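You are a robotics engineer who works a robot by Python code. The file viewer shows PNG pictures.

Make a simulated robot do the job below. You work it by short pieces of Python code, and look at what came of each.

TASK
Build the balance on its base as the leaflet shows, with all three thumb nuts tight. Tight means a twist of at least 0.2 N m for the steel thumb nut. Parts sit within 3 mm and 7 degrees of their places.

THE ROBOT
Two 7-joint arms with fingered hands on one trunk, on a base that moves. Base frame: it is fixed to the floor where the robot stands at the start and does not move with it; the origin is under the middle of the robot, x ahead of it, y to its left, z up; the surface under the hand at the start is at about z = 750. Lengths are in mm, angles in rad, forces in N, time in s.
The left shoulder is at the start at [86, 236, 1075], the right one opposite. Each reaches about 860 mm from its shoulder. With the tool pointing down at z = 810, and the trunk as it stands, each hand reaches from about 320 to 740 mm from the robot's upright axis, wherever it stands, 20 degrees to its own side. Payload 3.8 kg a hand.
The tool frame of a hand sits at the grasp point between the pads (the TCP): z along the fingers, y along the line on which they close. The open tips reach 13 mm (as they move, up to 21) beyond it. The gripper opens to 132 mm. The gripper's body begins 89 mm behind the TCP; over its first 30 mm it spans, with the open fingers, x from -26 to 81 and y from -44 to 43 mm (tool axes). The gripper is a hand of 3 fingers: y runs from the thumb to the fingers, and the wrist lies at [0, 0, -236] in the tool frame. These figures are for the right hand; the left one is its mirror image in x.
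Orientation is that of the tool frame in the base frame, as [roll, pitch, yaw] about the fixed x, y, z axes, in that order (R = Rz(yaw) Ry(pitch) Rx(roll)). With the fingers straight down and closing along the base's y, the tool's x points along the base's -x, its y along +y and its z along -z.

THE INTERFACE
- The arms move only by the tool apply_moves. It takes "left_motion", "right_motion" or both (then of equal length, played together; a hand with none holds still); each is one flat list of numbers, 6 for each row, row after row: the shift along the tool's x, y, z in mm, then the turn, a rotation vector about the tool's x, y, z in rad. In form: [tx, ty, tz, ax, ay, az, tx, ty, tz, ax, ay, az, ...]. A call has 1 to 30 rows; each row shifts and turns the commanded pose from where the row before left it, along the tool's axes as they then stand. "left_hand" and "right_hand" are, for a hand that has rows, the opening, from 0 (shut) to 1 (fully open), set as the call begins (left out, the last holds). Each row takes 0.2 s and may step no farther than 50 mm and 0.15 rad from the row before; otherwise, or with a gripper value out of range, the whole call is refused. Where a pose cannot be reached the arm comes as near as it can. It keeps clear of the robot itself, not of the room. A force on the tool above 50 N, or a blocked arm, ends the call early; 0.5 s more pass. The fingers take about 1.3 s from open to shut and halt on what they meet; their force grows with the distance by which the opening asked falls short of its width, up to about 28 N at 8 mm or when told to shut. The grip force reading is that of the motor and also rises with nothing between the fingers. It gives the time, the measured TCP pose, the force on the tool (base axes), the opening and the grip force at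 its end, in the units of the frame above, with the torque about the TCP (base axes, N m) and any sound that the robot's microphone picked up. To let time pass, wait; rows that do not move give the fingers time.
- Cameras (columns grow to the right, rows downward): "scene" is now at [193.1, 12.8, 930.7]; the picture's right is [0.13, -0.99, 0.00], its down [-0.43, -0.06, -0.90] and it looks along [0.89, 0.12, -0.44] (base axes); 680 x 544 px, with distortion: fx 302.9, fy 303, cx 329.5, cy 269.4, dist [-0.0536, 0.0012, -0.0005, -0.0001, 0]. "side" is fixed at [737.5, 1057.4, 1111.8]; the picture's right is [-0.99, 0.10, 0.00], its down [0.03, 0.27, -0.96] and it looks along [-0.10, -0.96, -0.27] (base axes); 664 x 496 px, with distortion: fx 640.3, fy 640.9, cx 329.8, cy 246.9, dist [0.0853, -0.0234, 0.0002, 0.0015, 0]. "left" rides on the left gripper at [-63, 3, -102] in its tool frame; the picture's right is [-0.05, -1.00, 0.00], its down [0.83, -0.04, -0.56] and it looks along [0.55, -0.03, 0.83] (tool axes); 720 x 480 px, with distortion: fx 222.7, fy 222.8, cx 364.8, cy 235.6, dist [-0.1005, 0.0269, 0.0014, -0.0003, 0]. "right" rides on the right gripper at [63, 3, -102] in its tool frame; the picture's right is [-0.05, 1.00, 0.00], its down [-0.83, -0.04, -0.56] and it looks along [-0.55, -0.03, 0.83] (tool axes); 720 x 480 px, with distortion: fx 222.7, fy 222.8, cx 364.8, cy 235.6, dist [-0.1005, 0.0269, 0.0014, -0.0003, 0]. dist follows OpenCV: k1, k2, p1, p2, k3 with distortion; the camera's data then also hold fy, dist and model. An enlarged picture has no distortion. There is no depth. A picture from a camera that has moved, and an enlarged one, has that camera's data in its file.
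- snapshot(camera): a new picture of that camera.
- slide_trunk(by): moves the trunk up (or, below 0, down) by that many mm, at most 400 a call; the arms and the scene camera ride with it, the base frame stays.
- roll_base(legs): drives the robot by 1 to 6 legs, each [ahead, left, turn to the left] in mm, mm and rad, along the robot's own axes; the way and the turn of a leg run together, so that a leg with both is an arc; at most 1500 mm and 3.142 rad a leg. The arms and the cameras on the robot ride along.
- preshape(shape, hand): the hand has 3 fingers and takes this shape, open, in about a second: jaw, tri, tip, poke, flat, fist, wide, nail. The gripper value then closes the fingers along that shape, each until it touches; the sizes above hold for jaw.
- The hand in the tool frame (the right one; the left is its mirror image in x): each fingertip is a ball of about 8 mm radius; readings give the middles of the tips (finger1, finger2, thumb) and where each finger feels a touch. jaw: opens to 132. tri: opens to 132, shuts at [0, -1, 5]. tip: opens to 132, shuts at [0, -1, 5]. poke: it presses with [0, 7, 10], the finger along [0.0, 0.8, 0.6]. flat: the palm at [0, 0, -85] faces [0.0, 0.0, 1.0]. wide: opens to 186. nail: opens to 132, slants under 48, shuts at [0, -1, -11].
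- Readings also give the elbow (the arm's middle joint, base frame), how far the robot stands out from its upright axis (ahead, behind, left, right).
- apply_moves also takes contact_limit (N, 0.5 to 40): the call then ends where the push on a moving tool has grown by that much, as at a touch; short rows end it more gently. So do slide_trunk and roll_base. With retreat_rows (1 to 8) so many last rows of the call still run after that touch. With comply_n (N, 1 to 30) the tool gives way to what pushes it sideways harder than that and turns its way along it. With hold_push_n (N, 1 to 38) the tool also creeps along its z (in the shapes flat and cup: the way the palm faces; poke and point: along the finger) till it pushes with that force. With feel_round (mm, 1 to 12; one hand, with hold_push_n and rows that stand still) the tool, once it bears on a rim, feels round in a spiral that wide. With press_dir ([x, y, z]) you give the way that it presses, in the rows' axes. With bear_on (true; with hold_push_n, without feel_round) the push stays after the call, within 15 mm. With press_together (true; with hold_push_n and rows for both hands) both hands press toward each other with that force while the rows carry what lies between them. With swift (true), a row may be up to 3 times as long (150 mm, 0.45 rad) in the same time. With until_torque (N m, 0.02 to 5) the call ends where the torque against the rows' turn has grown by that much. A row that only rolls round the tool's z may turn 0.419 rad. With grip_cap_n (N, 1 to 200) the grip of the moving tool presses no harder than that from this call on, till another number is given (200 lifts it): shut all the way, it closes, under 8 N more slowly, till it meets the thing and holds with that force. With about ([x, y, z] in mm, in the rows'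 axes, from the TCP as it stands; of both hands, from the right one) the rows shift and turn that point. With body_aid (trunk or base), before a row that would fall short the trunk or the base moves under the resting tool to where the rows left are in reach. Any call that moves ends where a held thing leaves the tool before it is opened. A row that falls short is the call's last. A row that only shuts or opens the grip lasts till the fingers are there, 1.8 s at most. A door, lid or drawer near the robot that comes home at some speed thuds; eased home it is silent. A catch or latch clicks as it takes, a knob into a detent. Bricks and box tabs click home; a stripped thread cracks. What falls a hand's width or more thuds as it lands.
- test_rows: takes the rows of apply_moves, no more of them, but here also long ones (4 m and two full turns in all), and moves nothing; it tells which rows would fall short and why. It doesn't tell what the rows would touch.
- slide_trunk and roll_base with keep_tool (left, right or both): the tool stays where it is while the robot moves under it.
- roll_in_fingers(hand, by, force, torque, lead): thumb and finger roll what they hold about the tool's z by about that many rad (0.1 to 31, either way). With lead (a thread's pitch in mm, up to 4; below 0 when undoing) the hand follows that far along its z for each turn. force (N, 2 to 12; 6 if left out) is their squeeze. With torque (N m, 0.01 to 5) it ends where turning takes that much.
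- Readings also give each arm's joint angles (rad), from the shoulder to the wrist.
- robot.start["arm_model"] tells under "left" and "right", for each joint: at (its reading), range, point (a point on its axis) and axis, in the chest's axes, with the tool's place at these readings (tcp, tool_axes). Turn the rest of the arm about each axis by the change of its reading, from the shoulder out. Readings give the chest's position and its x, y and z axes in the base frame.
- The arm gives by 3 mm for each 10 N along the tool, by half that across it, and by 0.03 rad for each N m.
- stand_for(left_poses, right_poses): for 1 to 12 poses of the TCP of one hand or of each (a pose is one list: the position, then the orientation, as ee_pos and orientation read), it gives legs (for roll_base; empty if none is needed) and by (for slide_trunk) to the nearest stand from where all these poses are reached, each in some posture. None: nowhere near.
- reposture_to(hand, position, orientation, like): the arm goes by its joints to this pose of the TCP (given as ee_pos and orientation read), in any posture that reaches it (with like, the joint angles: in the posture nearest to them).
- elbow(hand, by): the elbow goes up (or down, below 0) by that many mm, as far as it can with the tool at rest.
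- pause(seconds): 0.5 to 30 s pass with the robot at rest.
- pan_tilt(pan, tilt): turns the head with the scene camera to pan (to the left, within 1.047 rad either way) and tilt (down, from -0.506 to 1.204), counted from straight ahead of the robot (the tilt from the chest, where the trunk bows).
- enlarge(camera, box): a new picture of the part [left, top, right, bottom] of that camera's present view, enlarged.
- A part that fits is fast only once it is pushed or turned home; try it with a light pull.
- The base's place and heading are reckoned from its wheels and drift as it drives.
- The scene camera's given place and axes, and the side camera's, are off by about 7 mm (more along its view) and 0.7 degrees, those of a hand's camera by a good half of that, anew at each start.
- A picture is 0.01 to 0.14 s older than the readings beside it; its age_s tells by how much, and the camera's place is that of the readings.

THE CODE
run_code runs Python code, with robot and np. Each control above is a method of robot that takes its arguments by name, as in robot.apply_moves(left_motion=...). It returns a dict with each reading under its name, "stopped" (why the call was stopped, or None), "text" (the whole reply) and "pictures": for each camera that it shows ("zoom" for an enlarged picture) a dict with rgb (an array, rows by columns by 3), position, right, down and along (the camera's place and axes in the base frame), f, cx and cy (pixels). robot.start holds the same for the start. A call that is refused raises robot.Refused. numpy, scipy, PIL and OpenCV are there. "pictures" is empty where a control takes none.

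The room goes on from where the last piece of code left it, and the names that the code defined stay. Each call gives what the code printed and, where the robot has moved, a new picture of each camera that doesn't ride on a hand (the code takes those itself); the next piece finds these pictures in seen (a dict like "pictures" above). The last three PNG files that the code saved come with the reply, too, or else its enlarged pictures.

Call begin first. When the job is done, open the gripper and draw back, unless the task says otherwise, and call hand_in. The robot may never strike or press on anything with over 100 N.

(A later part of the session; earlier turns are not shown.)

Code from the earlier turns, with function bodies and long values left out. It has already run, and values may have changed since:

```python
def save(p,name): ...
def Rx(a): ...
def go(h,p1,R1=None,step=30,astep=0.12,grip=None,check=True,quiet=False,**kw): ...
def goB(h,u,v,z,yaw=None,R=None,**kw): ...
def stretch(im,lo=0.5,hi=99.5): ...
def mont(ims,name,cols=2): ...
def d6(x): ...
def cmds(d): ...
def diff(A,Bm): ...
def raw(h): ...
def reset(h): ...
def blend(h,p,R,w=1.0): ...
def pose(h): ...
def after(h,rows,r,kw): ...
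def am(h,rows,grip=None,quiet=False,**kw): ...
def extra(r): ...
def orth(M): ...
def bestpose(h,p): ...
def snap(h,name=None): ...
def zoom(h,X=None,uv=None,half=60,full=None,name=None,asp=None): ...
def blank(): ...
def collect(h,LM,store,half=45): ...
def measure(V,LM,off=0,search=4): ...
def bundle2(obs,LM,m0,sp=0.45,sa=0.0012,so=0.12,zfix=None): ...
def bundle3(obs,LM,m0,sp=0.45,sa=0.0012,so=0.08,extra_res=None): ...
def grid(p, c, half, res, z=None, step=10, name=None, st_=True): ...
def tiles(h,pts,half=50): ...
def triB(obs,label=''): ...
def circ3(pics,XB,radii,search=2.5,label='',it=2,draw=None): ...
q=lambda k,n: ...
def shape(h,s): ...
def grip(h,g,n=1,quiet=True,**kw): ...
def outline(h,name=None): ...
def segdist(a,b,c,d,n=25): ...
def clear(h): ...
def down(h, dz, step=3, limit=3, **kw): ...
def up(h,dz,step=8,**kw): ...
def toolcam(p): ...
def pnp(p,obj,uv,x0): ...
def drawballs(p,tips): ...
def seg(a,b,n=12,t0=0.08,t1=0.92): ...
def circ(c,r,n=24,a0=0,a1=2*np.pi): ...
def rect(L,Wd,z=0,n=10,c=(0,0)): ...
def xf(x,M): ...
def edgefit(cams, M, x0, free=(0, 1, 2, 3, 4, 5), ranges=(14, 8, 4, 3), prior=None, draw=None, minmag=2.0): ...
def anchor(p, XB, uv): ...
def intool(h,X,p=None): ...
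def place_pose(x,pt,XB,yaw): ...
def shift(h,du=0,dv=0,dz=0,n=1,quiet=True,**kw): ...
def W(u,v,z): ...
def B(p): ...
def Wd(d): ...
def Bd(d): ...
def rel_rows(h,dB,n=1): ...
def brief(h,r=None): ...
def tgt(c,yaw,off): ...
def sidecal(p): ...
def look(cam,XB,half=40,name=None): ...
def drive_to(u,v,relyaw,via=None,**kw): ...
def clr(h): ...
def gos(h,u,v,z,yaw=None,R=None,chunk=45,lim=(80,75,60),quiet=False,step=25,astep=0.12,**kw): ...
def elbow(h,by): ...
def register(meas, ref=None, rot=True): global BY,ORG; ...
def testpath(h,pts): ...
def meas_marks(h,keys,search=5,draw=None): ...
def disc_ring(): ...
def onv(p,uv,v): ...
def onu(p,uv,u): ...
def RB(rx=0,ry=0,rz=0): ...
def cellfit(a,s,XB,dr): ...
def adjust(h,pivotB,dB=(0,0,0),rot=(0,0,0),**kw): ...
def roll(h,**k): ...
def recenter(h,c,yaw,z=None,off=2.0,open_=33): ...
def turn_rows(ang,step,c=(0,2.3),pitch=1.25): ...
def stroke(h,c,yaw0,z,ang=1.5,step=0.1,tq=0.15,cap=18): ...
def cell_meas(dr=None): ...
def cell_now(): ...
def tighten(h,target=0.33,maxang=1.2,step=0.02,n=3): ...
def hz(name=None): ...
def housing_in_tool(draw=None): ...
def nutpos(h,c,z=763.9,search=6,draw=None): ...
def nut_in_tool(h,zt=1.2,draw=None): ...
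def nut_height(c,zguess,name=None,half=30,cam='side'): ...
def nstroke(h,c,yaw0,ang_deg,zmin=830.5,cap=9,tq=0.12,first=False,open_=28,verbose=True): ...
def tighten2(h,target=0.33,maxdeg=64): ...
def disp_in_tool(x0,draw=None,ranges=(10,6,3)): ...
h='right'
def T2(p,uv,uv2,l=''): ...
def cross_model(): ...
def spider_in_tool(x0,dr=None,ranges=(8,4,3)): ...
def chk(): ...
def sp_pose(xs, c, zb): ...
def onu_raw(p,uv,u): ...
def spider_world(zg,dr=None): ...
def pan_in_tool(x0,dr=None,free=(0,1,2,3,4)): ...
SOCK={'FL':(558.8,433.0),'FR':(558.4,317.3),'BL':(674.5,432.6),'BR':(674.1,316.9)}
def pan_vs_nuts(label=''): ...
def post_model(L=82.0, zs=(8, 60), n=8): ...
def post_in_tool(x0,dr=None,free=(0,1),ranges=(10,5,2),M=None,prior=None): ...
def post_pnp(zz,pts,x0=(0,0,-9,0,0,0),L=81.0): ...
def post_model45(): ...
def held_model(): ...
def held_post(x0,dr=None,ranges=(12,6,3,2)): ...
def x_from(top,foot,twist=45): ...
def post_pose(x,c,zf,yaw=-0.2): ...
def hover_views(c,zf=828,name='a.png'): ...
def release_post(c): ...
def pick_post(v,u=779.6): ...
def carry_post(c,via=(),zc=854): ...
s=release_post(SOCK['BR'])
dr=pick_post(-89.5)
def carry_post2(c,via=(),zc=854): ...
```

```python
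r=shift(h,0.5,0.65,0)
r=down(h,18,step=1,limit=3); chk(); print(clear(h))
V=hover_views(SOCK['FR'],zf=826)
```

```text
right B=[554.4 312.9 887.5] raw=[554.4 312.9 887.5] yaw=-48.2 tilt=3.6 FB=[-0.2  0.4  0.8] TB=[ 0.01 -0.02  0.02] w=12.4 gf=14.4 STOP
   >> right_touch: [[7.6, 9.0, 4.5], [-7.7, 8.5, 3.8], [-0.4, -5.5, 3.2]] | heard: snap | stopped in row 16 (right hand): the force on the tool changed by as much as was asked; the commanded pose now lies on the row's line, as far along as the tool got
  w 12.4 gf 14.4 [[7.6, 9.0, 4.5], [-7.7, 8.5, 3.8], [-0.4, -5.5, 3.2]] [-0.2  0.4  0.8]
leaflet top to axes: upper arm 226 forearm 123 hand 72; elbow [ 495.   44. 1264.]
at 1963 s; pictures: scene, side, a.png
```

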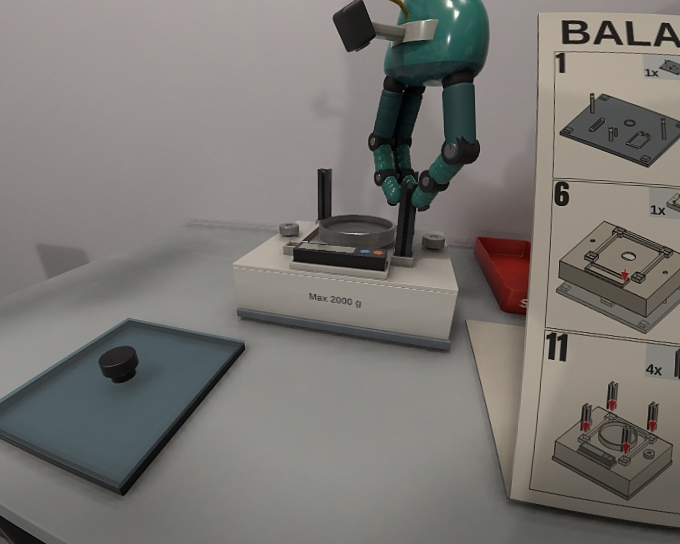

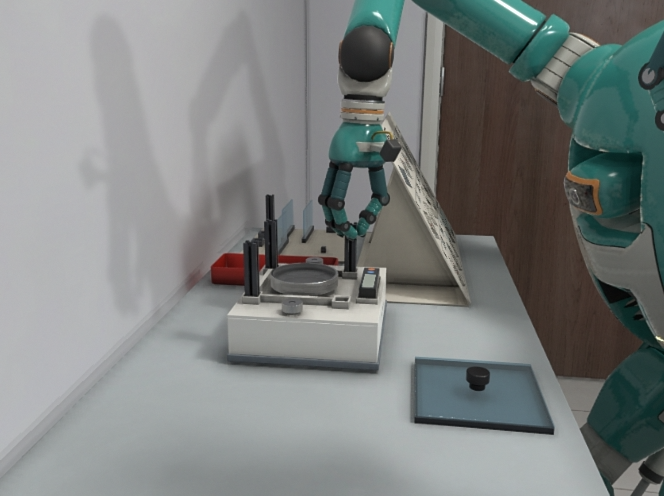

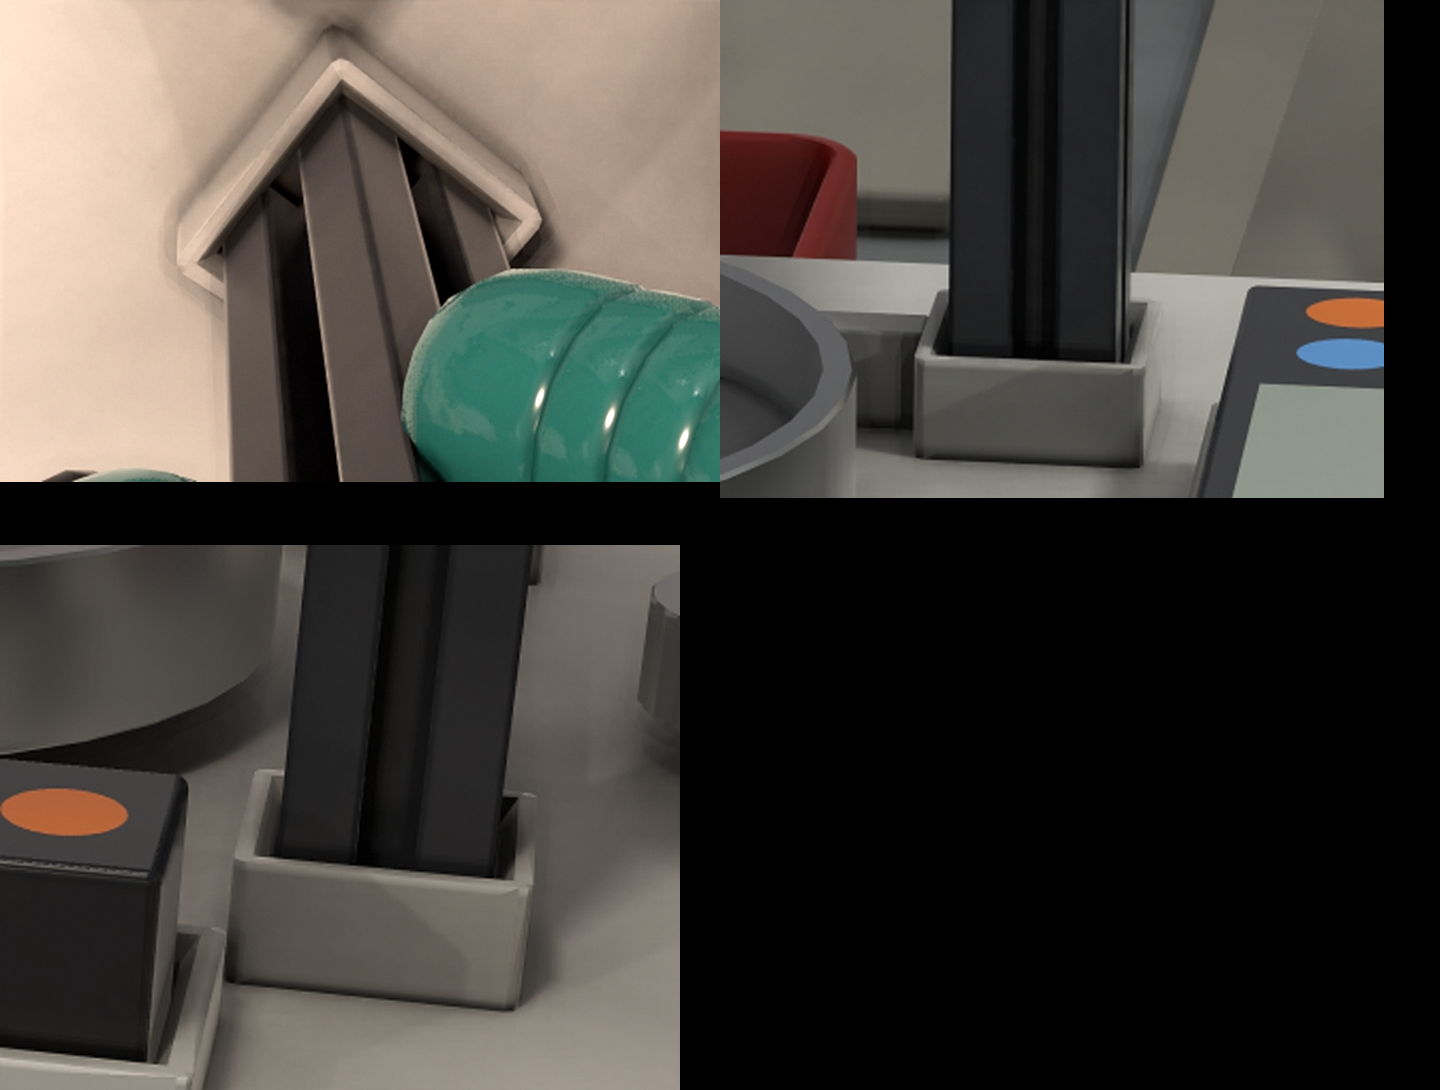

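```python
s=release_post(SOCK['FR'])
r=gos(h,620,300,935,-45,quiet=True,lim=(80,75,55)); r=gos(h,725,240,935,-45,quiet=True); r=gos(h,725,235,935,45,quiet=True)
r=gos(h,770,-110,925,45,quiet=True,chunk=90)
dr=pick_post(-151,u=779.2)
mont([s['rgb']]+dr,'a.png')
```

```text
right B=[554.  312.8 928.4] raw=[554.2 312.5 928.5] yaw=-48.3 tilt=3.8 FB=[ 0.  -0.1  0.4] TB=[-0.    0.01  0.01] w=31.4 gf=0.2
edgefit [ 1.33  1.13 25.5 ] [ 0.  0. 45.] med res 0.05 px n 32
right B=[ 782.5 -156.5  826.8] raw=[ 782.2 -158.1  828.5] yaw=45.0 tilt=0.1 FB=[0.1 0.2 0.7] TB=[ 0.02 -0.01  0.04] w=25.7 gf=0.1
leaflet top to axes: upper arm 112 forearm 95 hand 253; elbow [ 489. -131. 1123.]
edgefit [ -0.86   3.97 -10.  ] [ 0.  0. 45.] med res 0.46 px n 32
  w 15.1 gf 0.0 [[7.9, 9.6, 4.0], [-7.0, 8.7, 3.2], [-0.6, -6.3, 2.5]] [-0.5  0.3 -0.2]
  w 14.3 gf 8.3 [[7.4, 9.3, 4.2], [-7.1, 8.7, 4.1], [0.1, -5.8, 3.0]] [ 0.4  0.5 -0.4]
  w 12.4 gf 13.5 [[8.2, 7.9, 3.6], [-6.8, 9.3, 5.2], [1.1, -6.3, 3.4]] [-0.2 -0.   0.7]
[[11.6, 14.5, 4.7], [-11.9, 13.5, 4.6], [0.4, -12.2, 3.5]]
right B=[ 783.7 -155.9  832.8] raw=[ 784.4 -156.8  833.5] yaw=44.9 tilt=0.1 FB=[ 1.1 -0.6 -0.3] TB=[ 0.   -0.01 -0.02] w=12.5 gf=13.9
   >> right_touch: [[7.5, 9.2, 4.4], [-6.6, 8.7, 4.6], [0.8, -5.3, 3.2]]
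  w 12.0 gf 11.2 [[8.7, 9.4, 4.0], [-6.5, 8.2, 5.2], [1.3, -7.1, 3.2]] [-0.2  0.9 -1. ]
[[11.4, 13.4, 3.4], [-11.9, 13.5, 4.6], [0.6, -12.6, 2.9]]
at 1998 s; pictures: scene, side, a.png
```

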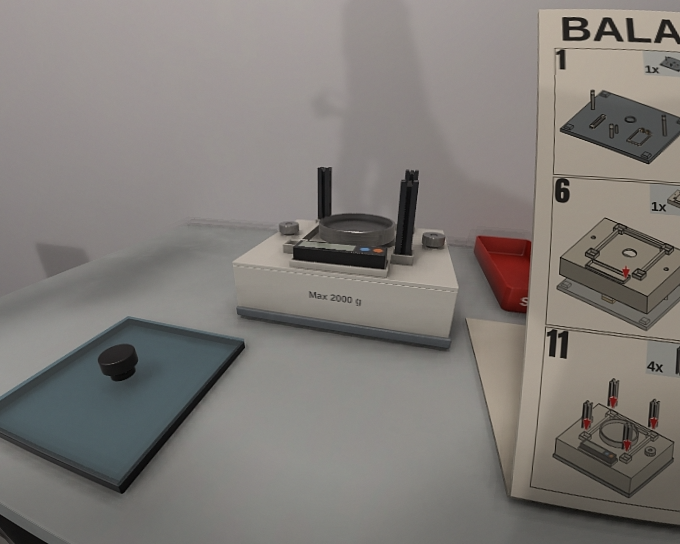

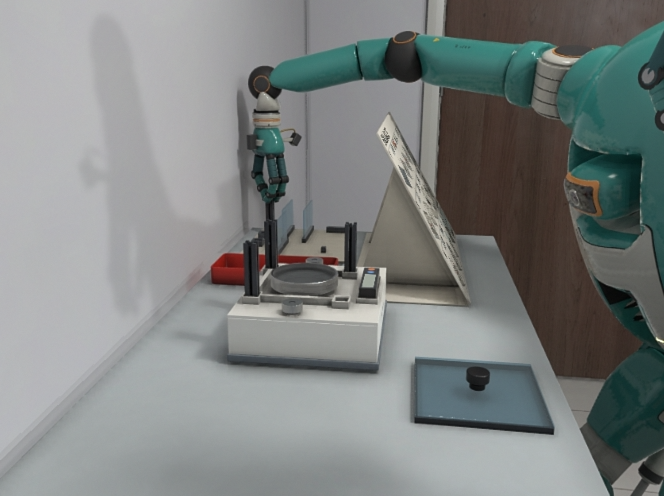

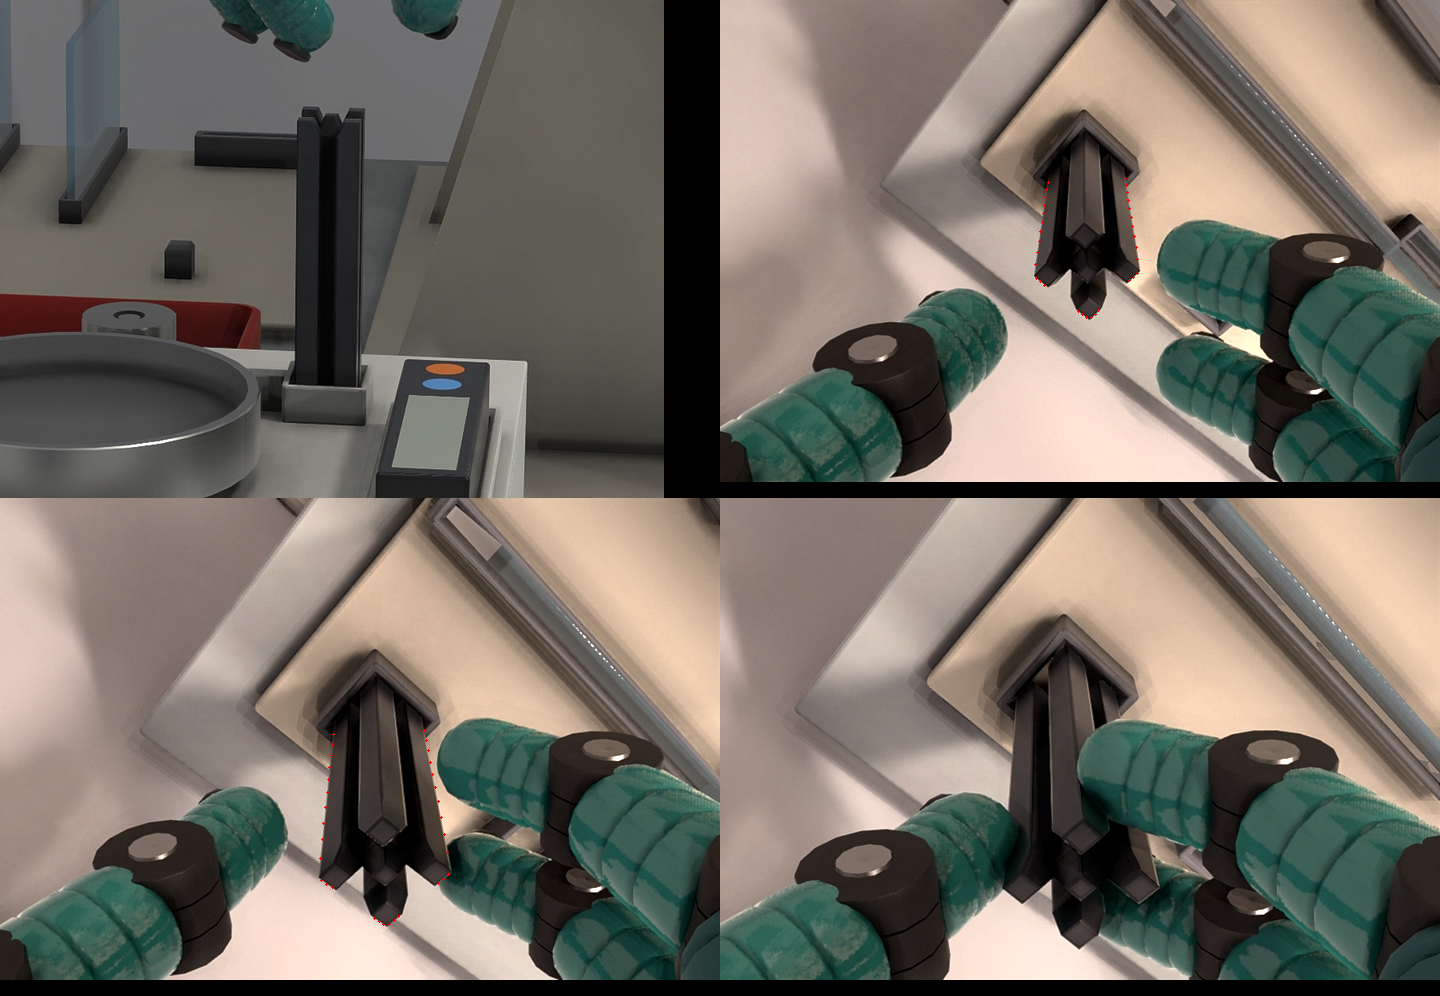

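```python
xo=carry_post2(SOCK['FL'],via=[(650,255),(618,280),(614,385)],zc=857)
```

```text
right B=[ 783.7 -155.8  846.9] raw=[ 783.1 -155.1  848.2] yaw=44.9 tilt=0.1 FB=[0.8 0.5 0. ] TB=[-0.03 -0.02 -0.03] w=11.9 gf=11.1
   >> right_touch: [[7.9, 9.2, 4.2], [-7.4, 8.5, 4.8], [1.5, -5.6, 2.9]]
  w 11.9 gf 11.1 [[7.9, 9.2, 4.2], [-7.4, 8.5, 4.8], [1.5, -5.6, 2.9]] [0.8 0.5 0. ]
  w 12.3 gf 8.1 [[7.6, 9.6, 3.6], [-6.8, 8.0, 4.4], [2.3, -5.9, 4.0]] [ 0.6  0.5 -0.9]
edgefit [  1.19   4.97 -10.51] [-0.37 -1.2  53.8 ] med res 0.32 px n 46
   foot [-0.51  4.68 70.98] axis [-1.2 -0.2] twist 53.8
  w 11.9 gf 7.1 [[8.5, 9.6, 3.6], [-6.8, 8.4, 5.0], [2.0, -6.0, 2.5]] [-1.2  0.4 -0.3]
right B=[556.7 428.4 925.9] raw=[557.  427.3 925. ] yaw=-36.4 tilt=1.0 FB=[-0.4  0.  -1.5] TB=[-0.03  0.01  0.01] w=11.9 gf=7.2
   min clearance [205. 182. 174.] now [211. 188. 190.] elbow [ 496.  145. 1242.]
  w 11.9 gf 7.2 [[9.0, 9.8, 4.2], [-6.8, 7.3, 5.3], [4.5, -5.9, 2.5]] [-0.4  0.  -1.5]
leaflet top to axes: upper arm 211 forearm 188 hand 190; elbow [ 496.  145. 1242.]
edgefit [  1.28   5.15 -10.32] [-1.17 -1.07 57.66] med res 0.20 px n 32
   foot [-0.77  5.85 71.15] axis [-1.4  0.5] twist 57.7
right B=[557.  428.  900.2] raw=[558.3 427.9 900. ] yaw=-32.5 tilt=1.4 FB=[ 0.   0.  -0.1] TB=[0.02 0.01 0.  ] w=11.9 gf=7.6
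   >> right_touch: [[8.4, 8.8, 4.6], [-5.9, 7.7, 5.3], [4.6, -6.4, 2.7]]
leaflet top to axes: upper arm 198 forearm 169 hand 191; elbow [ 503.  148. 1226.]
at 2028 s; pictures: scene, side, a.png
```

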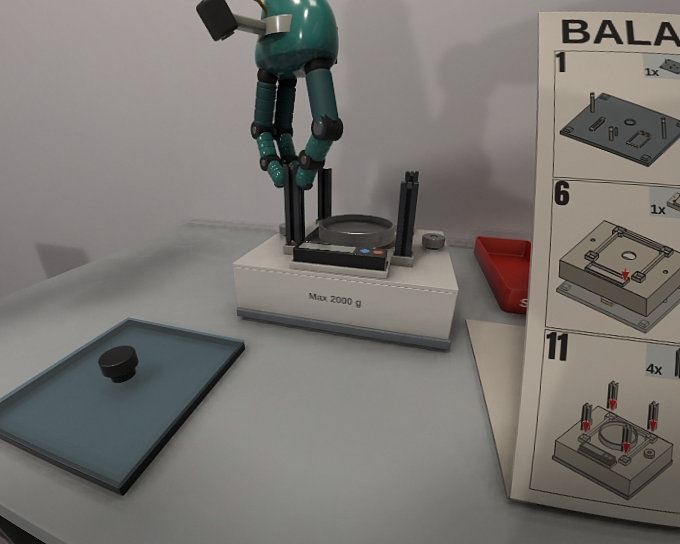

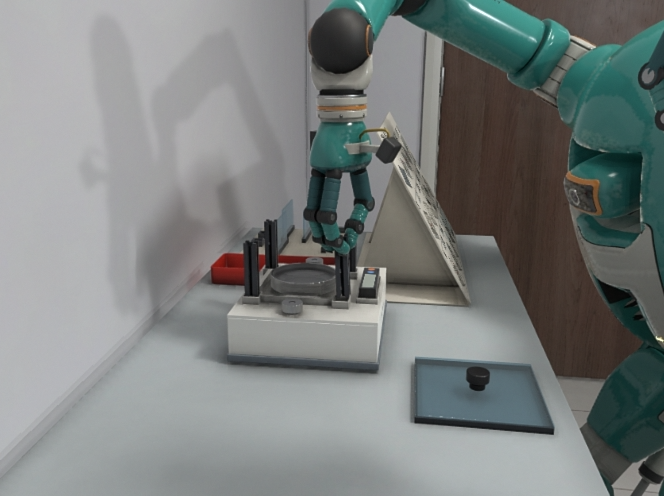

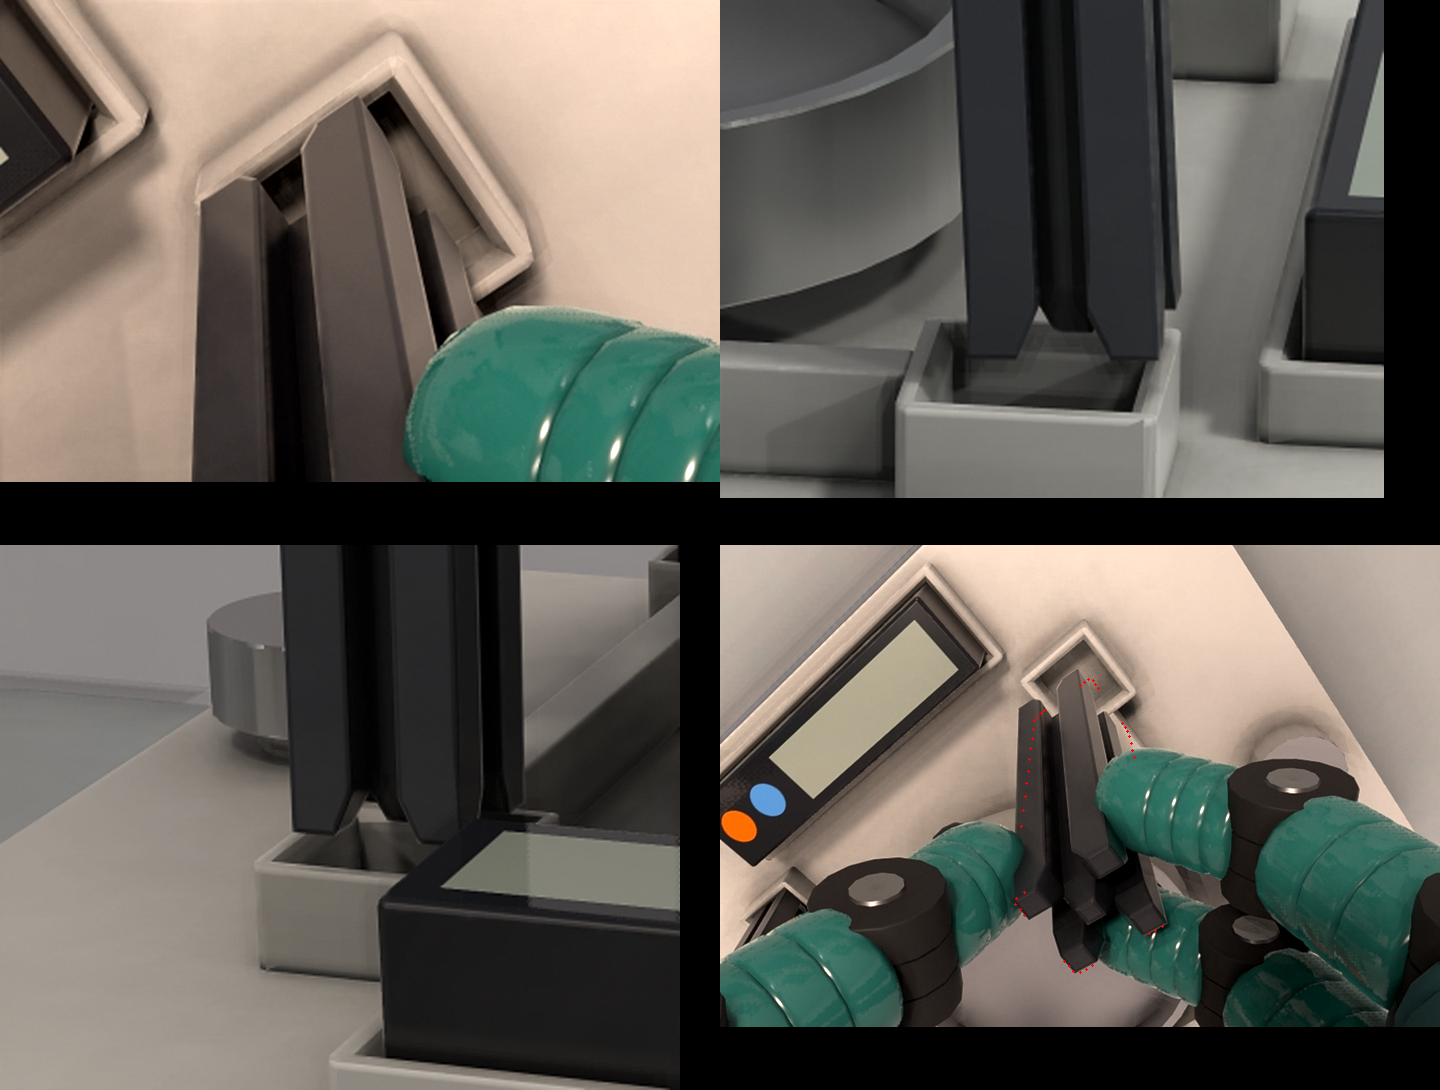

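```python
import inspect
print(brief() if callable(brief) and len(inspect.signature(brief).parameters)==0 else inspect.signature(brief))
```

```text
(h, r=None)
at 2028 s; pictures: none, as the robot has not moved
```

```python
r=adjust(h,(556,433,829),(3,0,0),(0,0,2))
print(r['text'][:900])
hv=hover_views(SOCK['FL'])
```

```text
right B=[560.2 428.  900.1] raw=[561.4 426.8 899.1] yaw=-30.5 tilt=1.6 FB=[ 0.7  0.5 -0.3] TB=[-0.01 -0.01 -0.01] w=11.9 gf=8.2
   >> right_touch: [[9.2, 9.4, 4.7], [-6.0, 7.5, 5.0], [4.1, -5.9, 3.1]]
clock: 2028.0
left_ee_pos: [433.6, 637.0, 1060.6]
left_orientation: [3.141, 0.003, -2.843]
left_force: [1.2, -0.1, 0.9]
left_torque: [-0.04, 0.02, -0.01]
left_grip_width: 26.3
left_grip_force: 0.0
left_shape: jaw
left_fingertips: [[-11.3, 21.1, 5.0], [11.9, 20.7, 5.0], [0.1, -22.4, 3.5]]
left_joint angles: [1.815, 2.149, -0.808, 2.142, -0.953, 1.855, -0.689]
left_elbow: [186.4, 772.3, 1195.9]
right_ee_pos: [643.7, 286.8, 899.1]
right_orientation: [-3.139, -0.027, 2.375]
right_force: [0.8, 0.3, -0.3]
right_torque: [-0.01, -0.01, -0.01]
right_grip_width: 11.9
right_grip_force: 8.2
right_shape: tip
right_fingertips: [[11.8, 13.4, 4.1], [-12.1, 12.5, 4.7], [-0.6, -12.0, 3.0]]
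right_touch: [[9.2, 9.4, 4.7], [-6.0, 7.5, 5.0], [4.1, -5.9, 3.1]]
right_joint angles: [2.48, 0.581, -1.888, 1.443, 2.162, -1.208, 0.396]
right_elbow: [523.0, 26.6, 1226.1]
right joints allow a turn about the tool's z o
at 2028 s; pictures: scene, side, a.png
```

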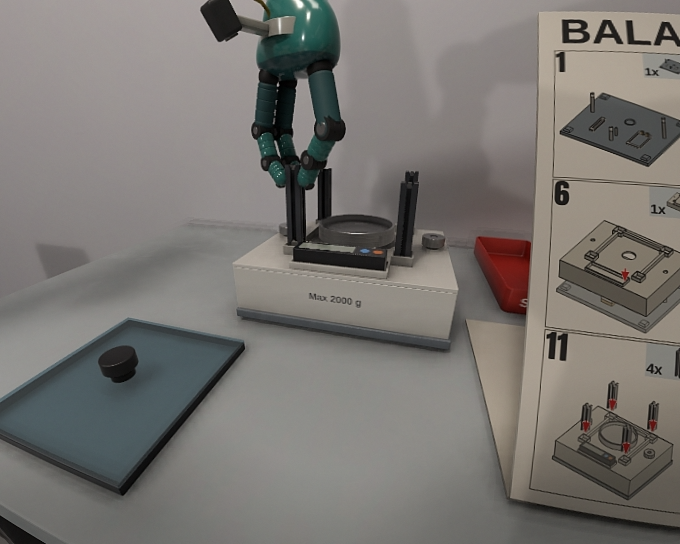

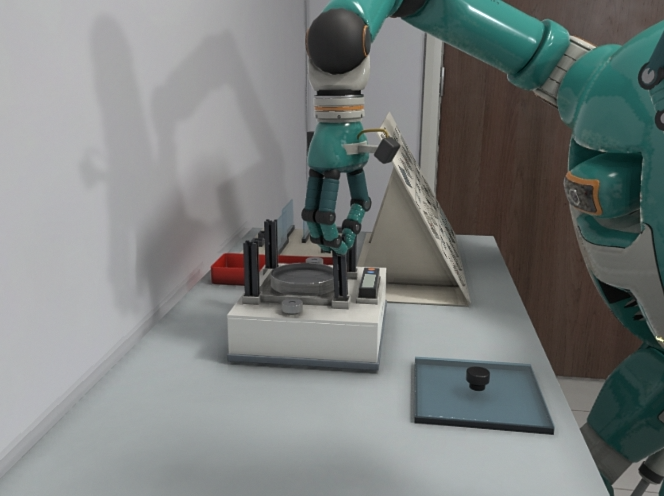

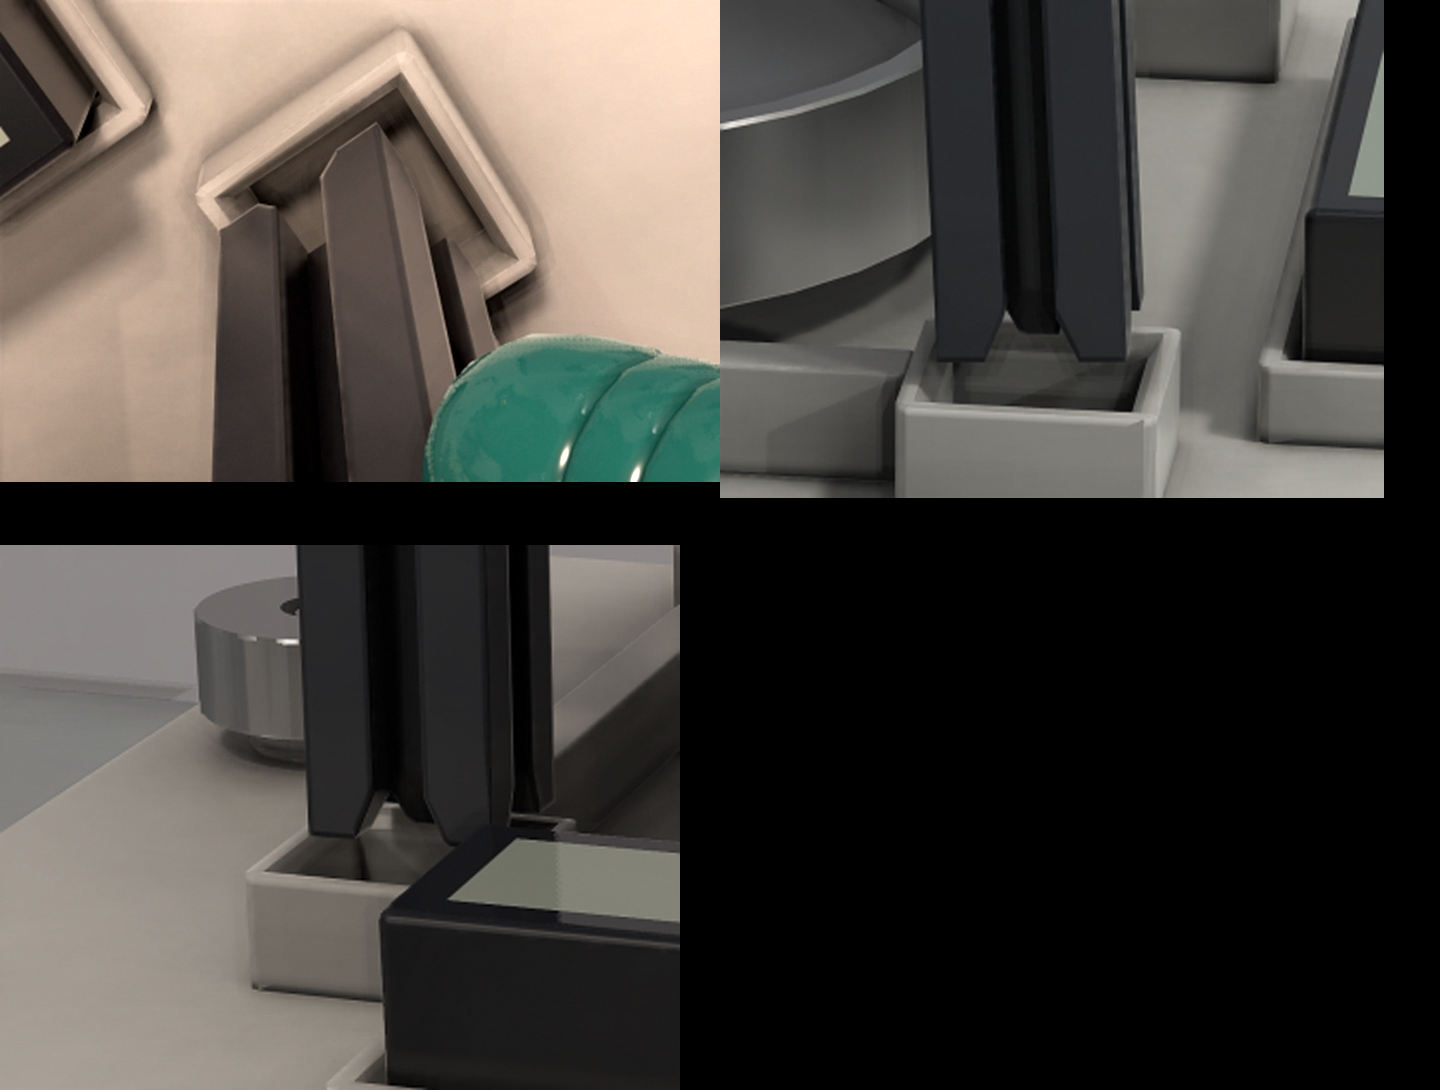

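```python
r=adjust(h,(559,433,829),(0,1.0,0),(0,0,0))
r=down(h,18,step=1,limit=3)
hv=hover_views(SOCK['FL'],822)
```

```text
right B=[560.2 428.9 900.1] raw=[560.1 428.4 900.6] yaw=-30.5 tilt=1.6 FB=[ 0.   0.7 -0.4] TB=[-0.01 -0.01  0.  ] w=11.9 gf=7.2
   >> right_touch: [[9.6, 9.5, 4.0], [-6.6, 8.5, 4.7], [3.4, -5.6, 2.7]]
right B=[558.6 429.4 886.6] raw=[558.6 429.4 886.6] yaw=-30.6 tilt=1.6 FB=[-3.5 -0.5  1.1] TB=[-0.01  0.03  0.06] w=11.5 gf=9.5 STOP
   >> right_touch: [[8.3, 8.7, 4.5], [-5.3, 7.2, 3.6], [3.1, -5.6, 3.1]] | heard: snap | stopped in row 16 (right hand): the force on the tool changed by as much as was asked; the commanded pose now lies on the row's line, as far along as the tool got
at 2032 s; pictures: scene, side, a.png
```

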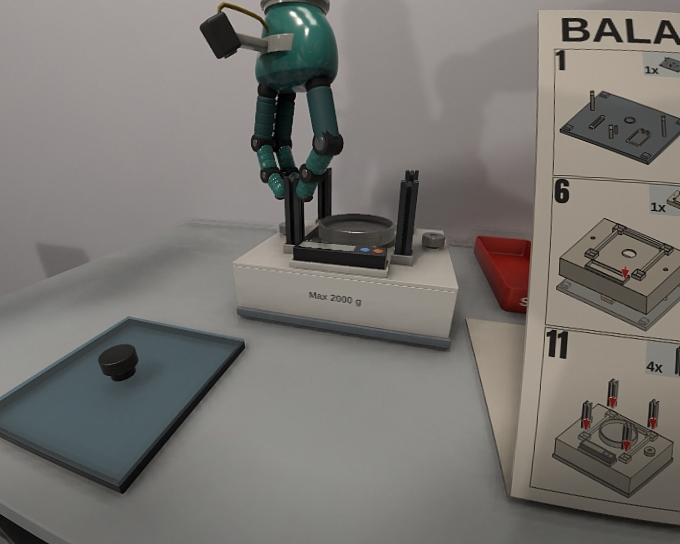

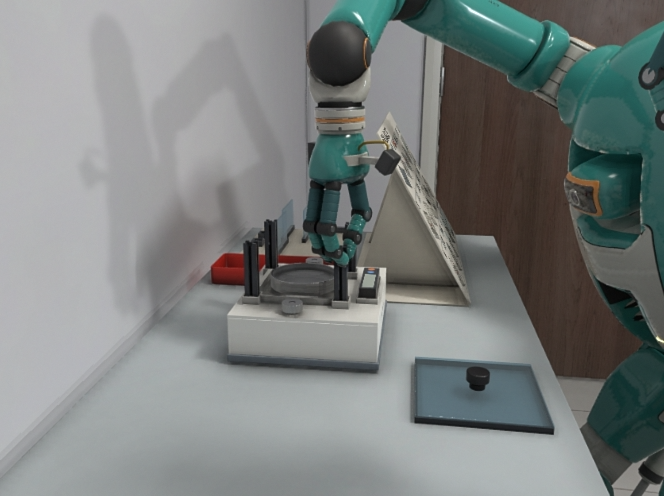

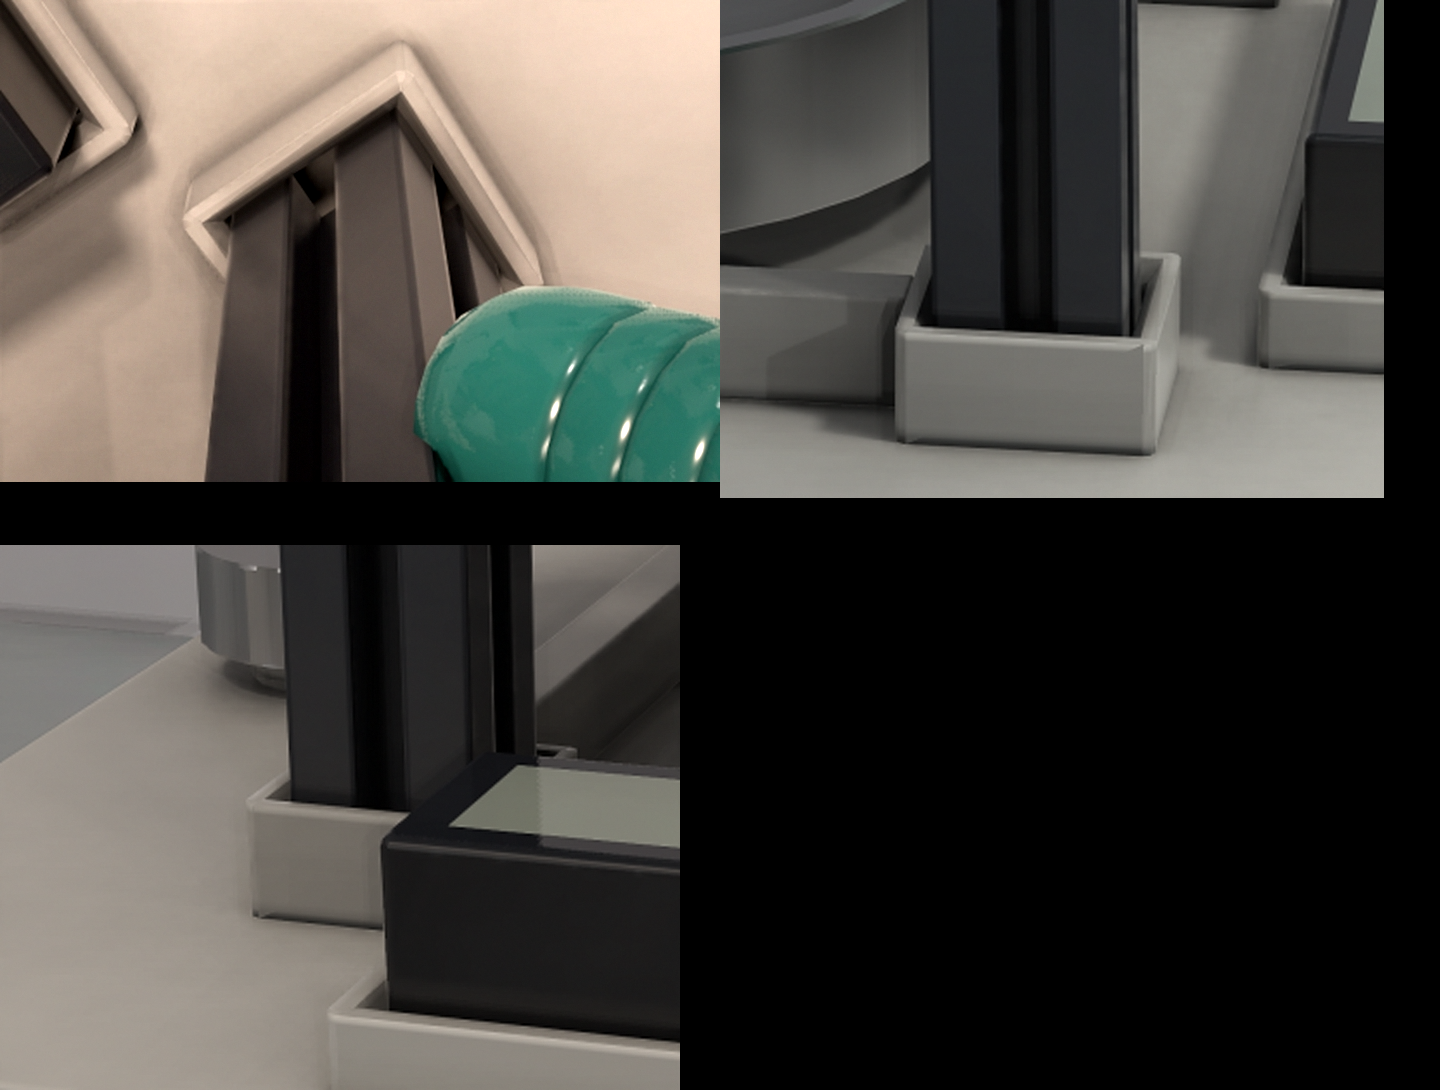

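```python
s=release_post(SOCK['FL'])
s=look('side',(616,375,860),110); s2=look('scene',(616,375,860),110)
mont([s['rgb'],s2['rgb']],'a.png')
```

```text
right B=[559.  428.6 926.4] raw=[559.8 430.1 926.4] yaw=-30.6 tilt=1.6 FB=[-0.5  0.1  0.3] TB=[-0.03  0.   -0.02] w=30.8 gf=0.1
at 2037 s; pictures: scene, side, a.png
```

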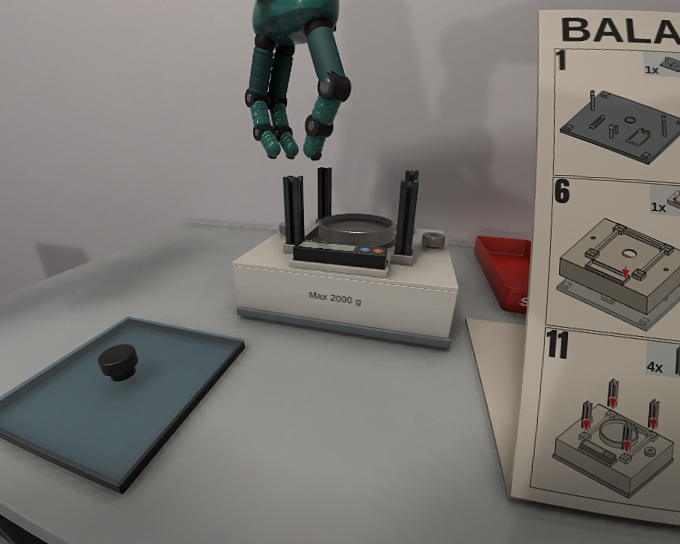

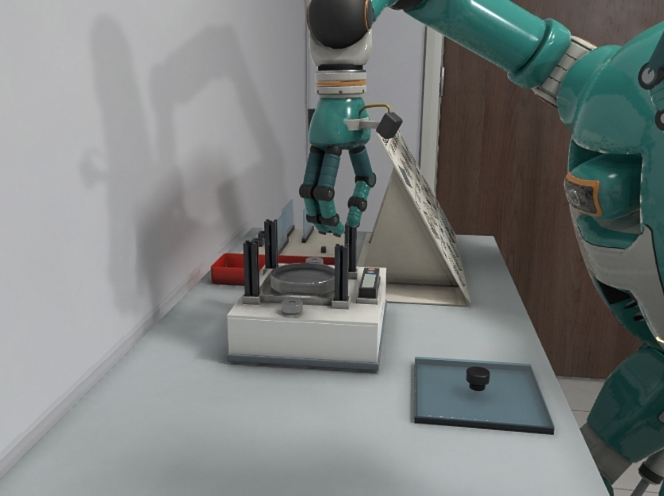

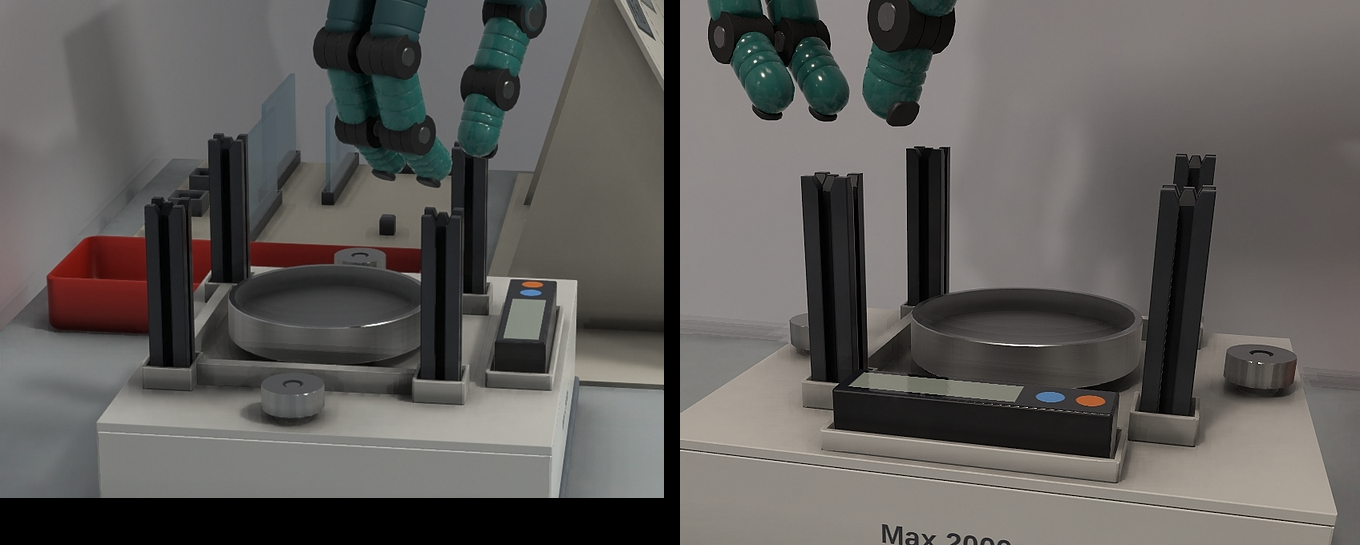

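```python
r=robot.pan_tilt(pan=-0.65,tilt=0.4)
f=robot.snapshot(camera='scene')['pictures']['scene']
save(f,'a.png')
```

```text
at 2038 s; pictures: scene, side, a.png
```

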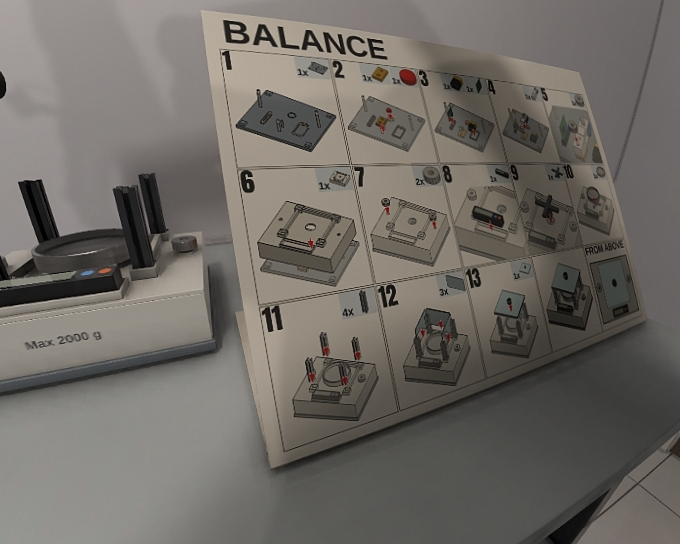

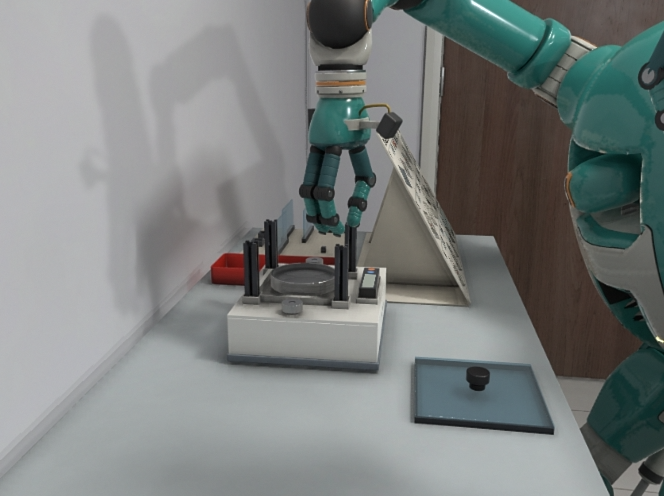

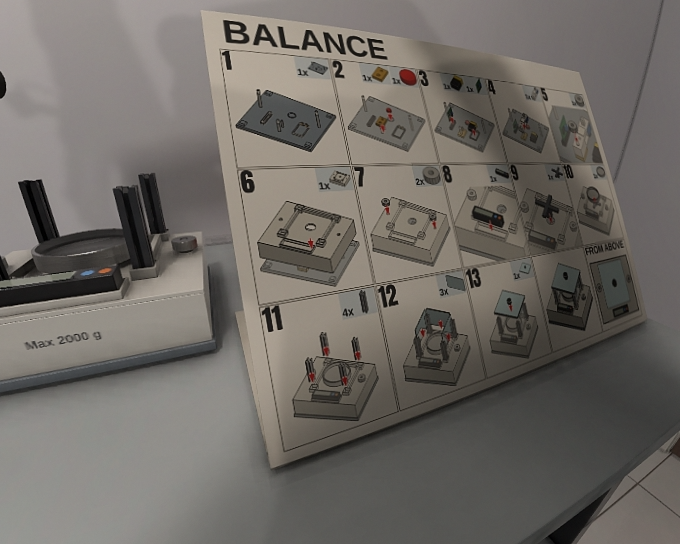

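```python
a=zoom('scene',uv=(432,340),half=75); b=zoom('scene',uv=(512,315),half=65); c=zoom('scene',uv=(590,295),half=62)
mont([stretch(a['rgb']),stretch(b['rgb']),stretch(c['rgb'])],'a.png')
r=robot.pan_tilt(pan=0,tilt=0.4)
```

```text
at 2040 s; pictures: scene, side, a.png
```

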